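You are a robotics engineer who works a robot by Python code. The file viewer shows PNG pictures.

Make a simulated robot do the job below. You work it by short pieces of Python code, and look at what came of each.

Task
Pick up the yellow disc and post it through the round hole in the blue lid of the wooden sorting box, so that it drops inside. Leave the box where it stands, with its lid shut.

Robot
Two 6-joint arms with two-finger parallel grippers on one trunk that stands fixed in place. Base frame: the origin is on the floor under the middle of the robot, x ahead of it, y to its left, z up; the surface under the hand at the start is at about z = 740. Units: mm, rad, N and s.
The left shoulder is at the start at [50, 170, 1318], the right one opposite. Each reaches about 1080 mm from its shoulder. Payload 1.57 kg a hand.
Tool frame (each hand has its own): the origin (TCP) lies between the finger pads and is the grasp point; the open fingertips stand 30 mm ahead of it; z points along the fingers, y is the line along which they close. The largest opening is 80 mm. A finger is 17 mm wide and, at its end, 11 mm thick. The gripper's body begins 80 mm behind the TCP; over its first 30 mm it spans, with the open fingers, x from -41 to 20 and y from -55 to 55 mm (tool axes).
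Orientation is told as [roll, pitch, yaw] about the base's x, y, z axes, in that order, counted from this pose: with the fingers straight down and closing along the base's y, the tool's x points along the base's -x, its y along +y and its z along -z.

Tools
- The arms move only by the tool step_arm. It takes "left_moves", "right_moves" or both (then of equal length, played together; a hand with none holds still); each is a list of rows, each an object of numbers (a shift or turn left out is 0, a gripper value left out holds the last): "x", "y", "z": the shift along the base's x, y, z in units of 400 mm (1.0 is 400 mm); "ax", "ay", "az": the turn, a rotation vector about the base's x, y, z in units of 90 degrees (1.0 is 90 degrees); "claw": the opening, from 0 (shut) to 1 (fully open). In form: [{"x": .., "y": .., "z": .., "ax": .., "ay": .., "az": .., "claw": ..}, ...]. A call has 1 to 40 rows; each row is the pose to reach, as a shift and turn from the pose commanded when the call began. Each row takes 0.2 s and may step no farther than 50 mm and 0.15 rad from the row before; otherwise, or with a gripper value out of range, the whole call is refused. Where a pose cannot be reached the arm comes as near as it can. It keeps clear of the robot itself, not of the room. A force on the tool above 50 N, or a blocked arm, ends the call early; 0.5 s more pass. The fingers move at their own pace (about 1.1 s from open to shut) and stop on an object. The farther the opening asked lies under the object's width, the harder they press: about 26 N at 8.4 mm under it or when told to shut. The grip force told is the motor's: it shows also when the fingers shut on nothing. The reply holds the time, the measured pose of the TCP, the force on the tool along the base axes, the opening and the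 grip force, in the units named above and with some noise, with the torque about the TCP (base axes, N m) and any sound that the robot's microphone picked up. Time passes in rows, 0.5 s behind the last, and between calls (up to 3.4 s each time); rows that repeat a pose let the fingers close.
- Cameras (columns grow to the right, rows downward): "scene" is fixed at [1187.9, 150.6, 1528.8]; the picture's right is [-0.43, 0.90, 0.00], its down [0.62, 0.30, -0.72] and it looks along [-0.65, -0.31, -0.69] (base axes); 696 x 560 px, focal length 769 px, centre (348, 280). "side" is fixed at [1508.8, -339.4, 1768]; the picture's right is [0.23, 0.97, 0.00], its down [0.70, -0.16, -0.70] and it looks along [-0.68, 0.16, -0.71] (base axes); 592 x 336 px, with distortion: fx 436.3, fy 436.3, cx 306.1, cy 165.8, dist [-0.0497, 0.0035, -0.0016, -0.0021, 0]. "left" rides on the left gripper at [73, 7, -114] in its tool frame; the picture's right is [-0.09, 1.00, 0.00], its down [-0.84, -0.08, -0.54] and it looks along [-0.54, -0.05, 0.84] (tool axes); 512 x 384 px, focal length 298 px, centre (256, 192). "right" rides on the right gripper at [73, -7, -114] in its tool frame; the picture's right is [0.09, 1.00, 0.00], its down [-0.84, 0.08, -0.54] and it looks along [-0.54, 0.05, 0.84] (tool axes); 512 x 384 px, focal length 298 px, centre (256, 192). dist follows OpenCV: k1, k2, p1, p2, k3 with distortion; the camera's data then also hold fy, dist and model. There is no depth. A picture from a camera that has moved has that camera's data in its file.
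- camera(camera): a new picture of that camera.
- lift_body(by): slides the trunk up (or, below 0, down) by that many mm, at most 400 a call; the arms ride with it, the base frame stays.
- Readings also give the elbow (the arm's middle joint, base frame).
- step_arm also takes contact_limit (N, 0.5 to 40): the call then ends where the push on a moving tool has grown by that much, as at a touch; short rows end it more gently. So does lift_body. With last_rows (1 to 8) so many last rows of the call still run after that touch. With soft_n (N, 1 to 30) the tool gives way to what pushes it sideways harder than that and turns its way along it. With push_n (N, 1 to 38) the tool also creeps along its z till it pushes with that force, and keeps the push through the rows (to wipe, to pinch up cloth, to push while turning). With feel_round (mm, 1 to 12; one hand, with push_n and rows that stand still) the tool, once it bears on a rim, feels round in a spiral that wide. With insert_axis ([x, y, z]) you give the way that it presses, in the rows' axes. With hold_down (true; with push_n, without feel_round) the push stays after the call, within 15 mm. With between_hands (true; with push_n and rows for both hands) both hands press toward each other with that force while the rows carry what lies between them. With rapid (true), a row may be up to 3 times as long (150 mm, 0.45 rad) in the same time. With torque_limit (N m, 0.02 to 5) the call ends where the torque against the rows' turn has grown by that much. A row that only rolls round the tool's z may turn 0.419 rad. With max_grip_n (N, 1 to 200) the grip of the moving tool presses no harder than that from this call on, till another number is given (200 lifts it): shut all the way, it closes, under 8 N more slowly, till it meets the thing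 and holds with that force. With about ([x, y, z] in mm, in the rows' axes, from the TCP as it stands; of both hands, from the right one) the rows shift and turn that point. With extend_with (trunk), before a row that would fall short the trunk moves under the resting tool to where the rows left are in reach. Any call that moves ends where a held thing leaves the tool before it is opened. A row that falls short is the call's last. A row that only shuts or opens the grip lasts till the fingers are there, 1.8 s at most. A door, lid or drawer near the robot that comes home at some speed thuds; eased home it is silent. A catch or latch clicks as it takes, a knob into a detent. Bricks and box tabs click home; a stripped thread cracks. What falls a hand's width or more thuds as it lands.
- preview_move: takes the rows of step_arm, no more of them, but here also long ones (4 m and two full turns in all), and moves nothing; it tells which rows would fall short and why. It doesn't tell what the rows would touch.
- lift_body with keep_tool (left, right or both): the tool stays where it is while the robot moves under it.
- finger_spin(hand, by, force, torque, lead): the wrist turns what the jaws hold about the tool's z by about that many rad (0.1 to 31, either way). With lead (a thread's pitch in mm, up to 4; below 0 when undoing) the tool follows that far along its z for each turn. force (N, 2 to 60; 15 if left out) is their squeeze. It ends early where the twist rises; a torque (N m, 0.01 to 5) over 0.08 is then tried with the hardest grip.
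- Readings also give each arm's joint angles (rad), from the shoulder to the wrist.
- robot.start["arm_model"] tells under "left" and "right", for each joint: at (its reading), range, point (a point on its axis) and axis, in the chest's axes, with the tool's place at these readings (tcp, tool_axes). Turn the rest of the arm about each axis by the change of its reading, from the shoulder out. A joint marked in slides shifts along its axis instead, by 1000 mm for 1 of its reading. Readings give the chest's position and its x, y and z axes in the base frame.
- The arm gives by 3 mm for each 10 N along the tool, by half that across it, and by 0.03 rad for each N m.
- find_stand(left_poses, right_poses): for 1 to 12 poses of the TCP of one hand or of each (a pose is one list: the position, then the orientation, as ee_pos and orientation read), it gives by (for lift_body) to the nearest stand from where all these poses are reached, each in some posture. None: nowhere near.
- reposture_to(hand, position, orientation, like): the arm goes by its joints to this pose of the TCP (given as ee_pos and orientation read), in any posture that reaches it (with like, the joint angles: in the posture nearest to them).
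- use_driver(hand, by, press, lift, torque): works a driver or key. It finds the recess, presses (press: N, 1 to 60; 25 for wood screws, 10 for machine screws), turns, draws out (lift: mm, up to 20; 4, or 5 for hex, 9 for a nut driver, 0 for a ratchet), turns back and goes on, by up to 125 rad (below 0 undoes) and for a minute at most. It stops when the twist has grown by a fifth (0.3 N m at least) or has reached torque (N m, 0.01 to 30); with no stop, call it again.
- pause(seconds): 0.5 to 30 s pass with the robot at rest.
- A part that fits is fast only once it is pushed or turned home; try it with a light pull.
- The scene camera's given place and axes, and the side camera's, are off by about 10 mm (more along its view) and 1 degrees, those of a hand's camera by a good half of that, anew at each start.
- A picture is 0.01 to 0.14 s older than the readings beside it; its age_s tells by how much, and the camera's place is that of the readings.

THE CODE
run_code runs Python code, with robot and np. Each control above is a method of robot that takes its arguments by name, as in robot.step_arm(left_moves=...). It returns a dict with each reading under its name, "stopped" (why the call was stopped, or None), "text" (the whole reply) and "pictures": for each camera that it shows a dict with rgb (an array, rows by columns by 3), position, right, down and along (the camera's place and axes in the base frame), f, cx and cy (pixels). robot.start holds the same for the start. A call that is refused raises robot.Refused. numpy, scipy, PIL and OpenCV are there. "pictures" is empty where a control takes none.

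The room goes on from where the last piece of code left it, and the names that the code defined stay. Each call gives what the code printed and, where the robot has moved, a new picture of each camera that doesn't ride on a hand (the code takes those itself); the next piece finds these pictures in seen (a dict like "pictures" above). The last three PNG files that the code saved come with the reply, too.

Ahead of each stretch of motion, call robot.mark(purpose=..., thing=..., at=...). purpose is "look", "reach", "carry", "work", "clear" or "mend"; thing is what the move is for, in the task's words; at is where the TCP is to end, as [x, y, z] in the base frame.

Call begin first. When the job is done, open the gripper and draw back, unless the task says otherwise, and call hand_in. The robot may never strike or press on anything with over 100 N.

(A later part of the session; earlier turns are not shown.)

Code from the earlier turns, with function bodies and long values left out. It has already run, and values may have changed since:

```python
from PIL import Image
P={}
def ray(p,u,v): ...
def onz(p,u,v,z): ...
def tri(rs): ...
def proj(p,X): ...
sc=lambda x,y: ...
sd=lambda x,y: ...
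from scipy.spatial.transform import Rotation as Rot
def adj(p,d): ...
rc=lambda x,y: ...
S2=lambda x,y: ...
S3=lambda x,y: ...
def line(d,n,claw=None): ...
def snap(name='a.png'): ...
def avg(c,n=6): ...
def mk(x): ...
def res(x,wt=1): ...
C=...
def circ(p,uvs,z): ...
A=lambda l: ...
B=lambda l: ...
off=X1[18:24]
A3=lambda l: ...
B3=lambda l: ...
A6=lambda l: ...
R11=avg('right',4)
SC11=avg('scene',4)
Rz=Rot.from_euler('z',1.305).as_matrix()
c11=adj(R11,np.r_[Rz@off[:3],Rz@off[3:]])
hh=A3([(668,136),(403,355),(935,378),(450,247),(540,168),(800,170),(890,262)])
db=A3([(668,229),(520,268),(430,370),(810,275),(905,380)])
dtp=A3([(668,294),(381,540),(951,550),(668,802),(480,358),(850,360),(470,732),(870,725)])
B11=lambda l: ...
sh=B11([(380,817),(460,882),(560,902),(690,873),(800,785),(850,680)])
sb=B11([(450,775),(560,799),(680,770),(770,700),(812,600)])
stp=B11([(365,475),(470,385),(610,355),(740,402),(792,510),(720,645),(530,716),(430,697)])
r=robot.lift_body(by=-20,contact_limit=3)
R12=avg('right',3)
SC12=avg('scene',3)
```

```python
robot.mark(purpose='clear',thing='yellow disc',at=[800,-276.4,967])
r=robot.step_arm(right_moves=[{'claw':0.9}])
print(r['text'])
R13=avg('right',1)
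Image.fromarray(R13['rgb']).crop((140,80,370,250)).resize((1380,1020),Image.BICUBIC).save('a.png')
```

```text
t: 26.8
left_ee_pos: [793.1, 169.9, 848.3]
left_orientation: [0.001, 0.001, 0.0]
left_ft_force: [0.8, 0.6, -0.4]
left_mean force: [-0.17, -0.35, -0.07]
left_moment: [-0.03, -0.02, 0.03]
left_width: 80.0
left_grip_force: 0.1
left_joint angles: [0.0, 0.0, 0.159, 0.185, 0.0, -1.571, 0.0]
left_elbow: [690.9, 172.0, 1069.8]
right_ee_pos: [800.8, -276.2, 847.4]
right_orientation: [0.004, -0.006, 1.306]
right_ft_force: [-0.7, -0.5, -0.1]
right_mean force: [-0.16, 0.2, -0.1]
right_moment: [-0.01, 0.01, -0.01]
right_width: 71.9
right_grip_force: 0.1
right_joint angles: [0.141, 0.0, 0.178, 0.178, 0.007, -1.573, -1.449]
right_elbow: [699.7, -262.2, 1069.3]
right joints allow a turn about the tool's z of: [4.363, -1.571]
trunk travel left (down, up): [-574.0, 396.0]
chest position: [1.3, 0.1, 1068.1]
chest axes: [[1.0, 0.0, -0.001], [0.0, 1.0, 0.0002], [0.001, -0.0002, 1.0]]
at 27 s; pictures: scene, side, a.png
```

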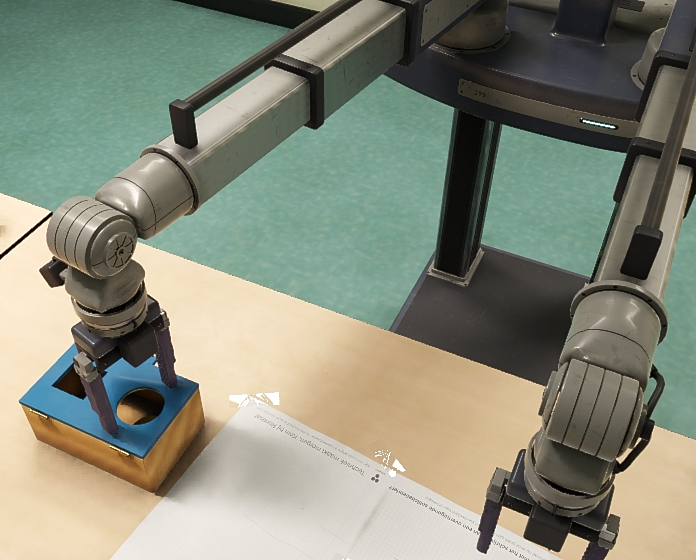

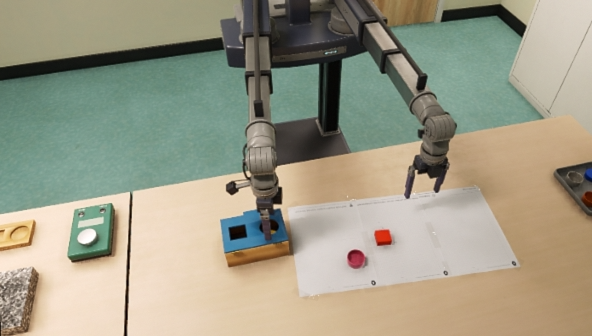

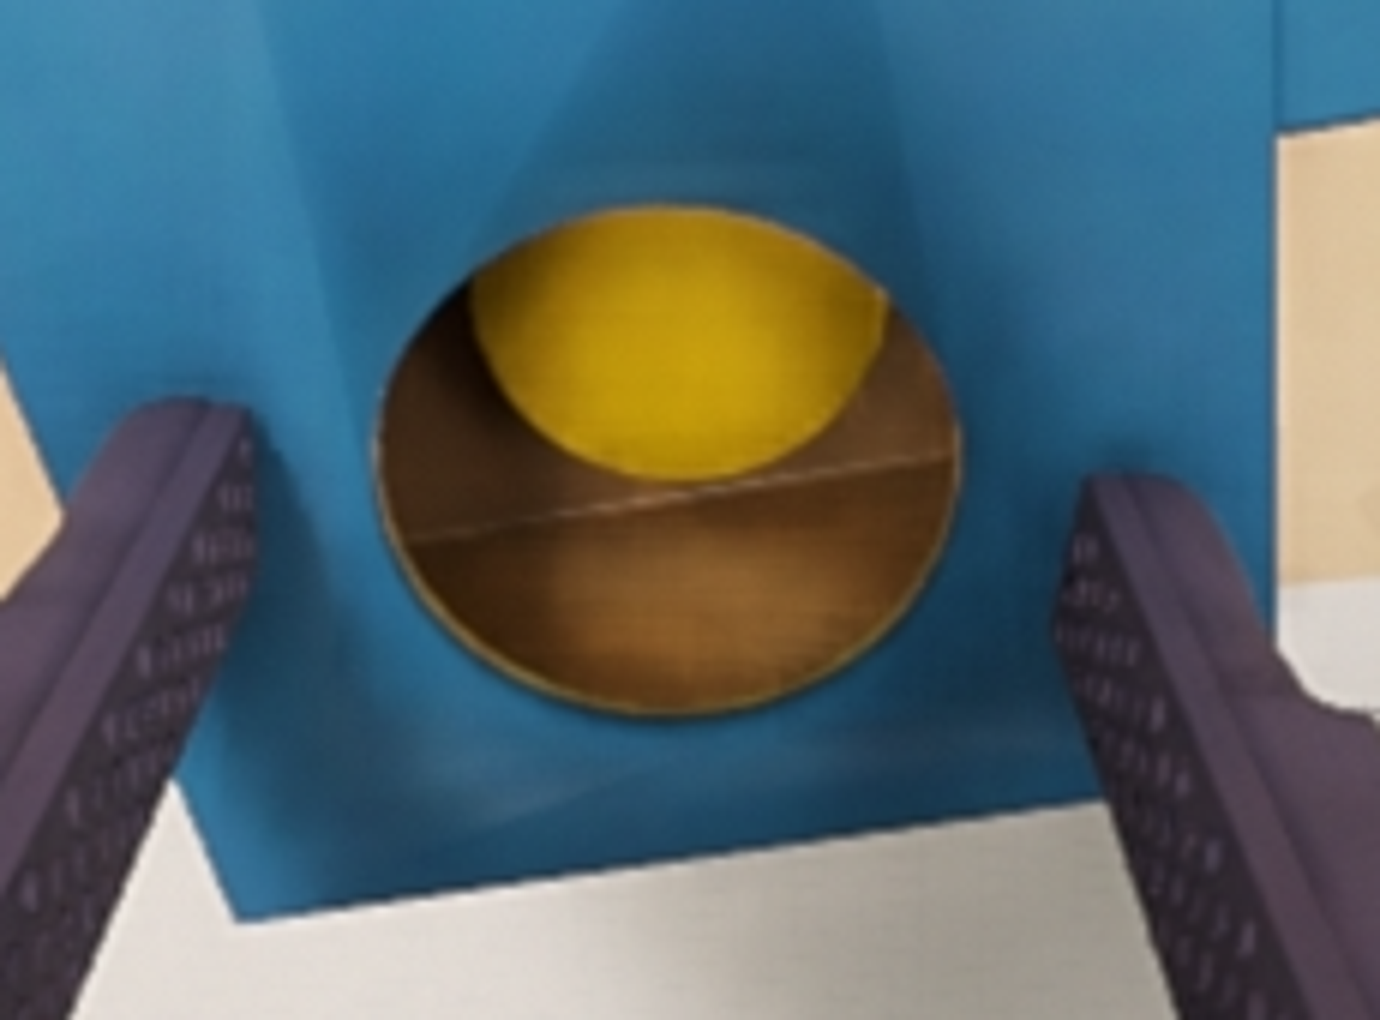

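```python
r=robot.lift_body(by=120)
print(r['text'])
R14=avg('right',1);SC14=avg('scene',1)
Image.fromarray(R14['rgb']).resize((1024,768),Image.BICUBIC).save('a.png')
Image.fromarray(np.hstack([P['scene']['rgb'][320:540,0:280],SC14['rgb'][320:540,0:280]])).resize((1680,660),Image.BICUBIC).save('b.png')
```

```text
t: 28.9
left_ee_pos: [794.5, 169.4, 967.4]
left_orientation: [0.001, 0.001, 0.0]
left_ft_force: [0.1, 0.4, 0.2]
left_moment: [0.01, 0.01, -0.03]
left_width: 80.0
left_grip_force: 0.0
left_joint angles: [0.0, 0.0, 0.159, 0.185, 0.0, -1.571, 0.0]
left_elbow: [693.2, 171.5, 1188.7]
right_ee_pos: [799.9, -276.9, 966.9]
right_orientation: [0.004, -0.006, 1.306]
right_ft_force: [0.6, 0.4, -0.1]
right_moment: [0.01, 0.01, 0.01]
right_width: 71.9
right_grip_force: 0.1
right_joint angles: [0.143, 0.0, 0.178, 0.178, 0.005, -1.573, -1.449]
right_elbow: [697.9, -261.3, 1188.0]
trunk travel left (down, up): [-694.0, 276.0]
chest position: [0.9, -0.3, 1187.6]
chest axes: [[1.0, 0.0, -0.0011], [0.0, 1.0, 0.0002], [0.0011, -0.0002, 1.0]]
at 29 s; pictures: scene, side, a.png, b.png
```

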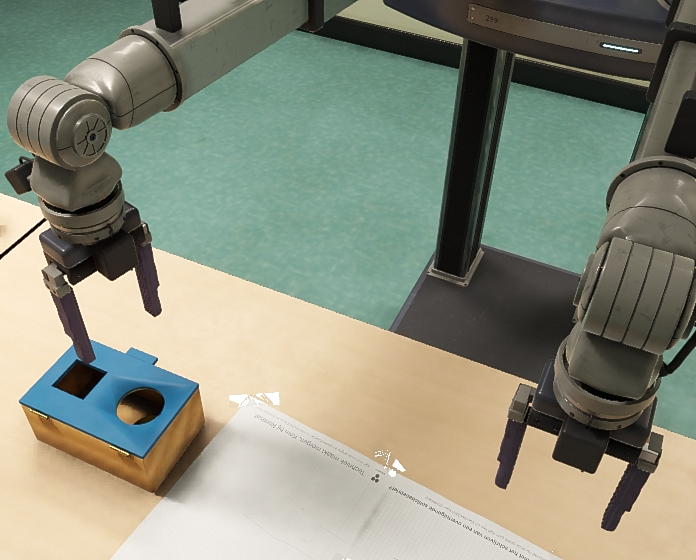

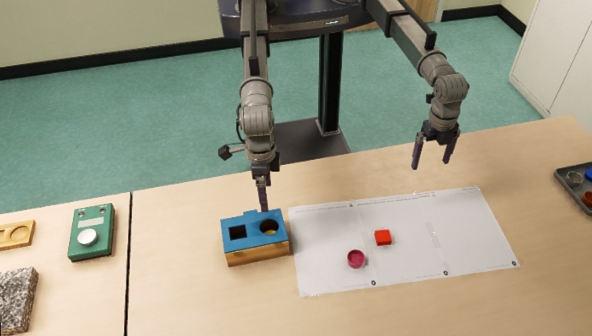

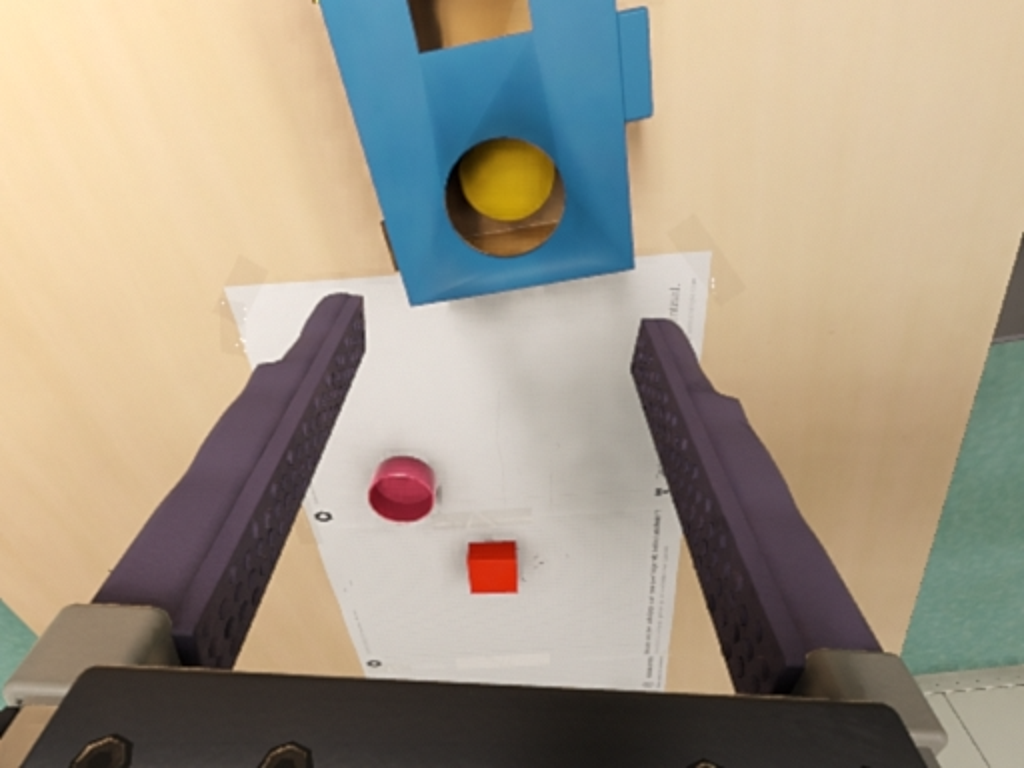

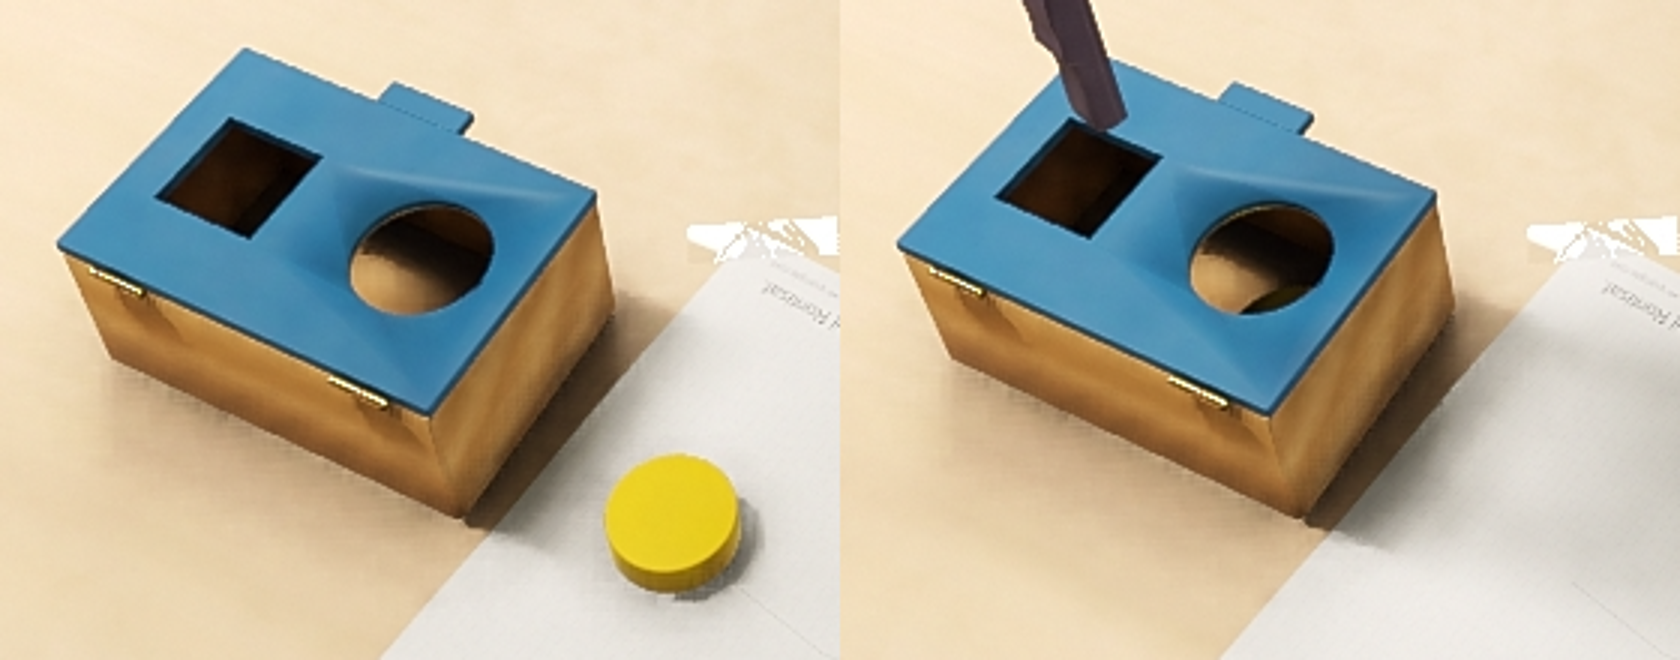

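Request:
hand_in()

```text
Handed in.
```

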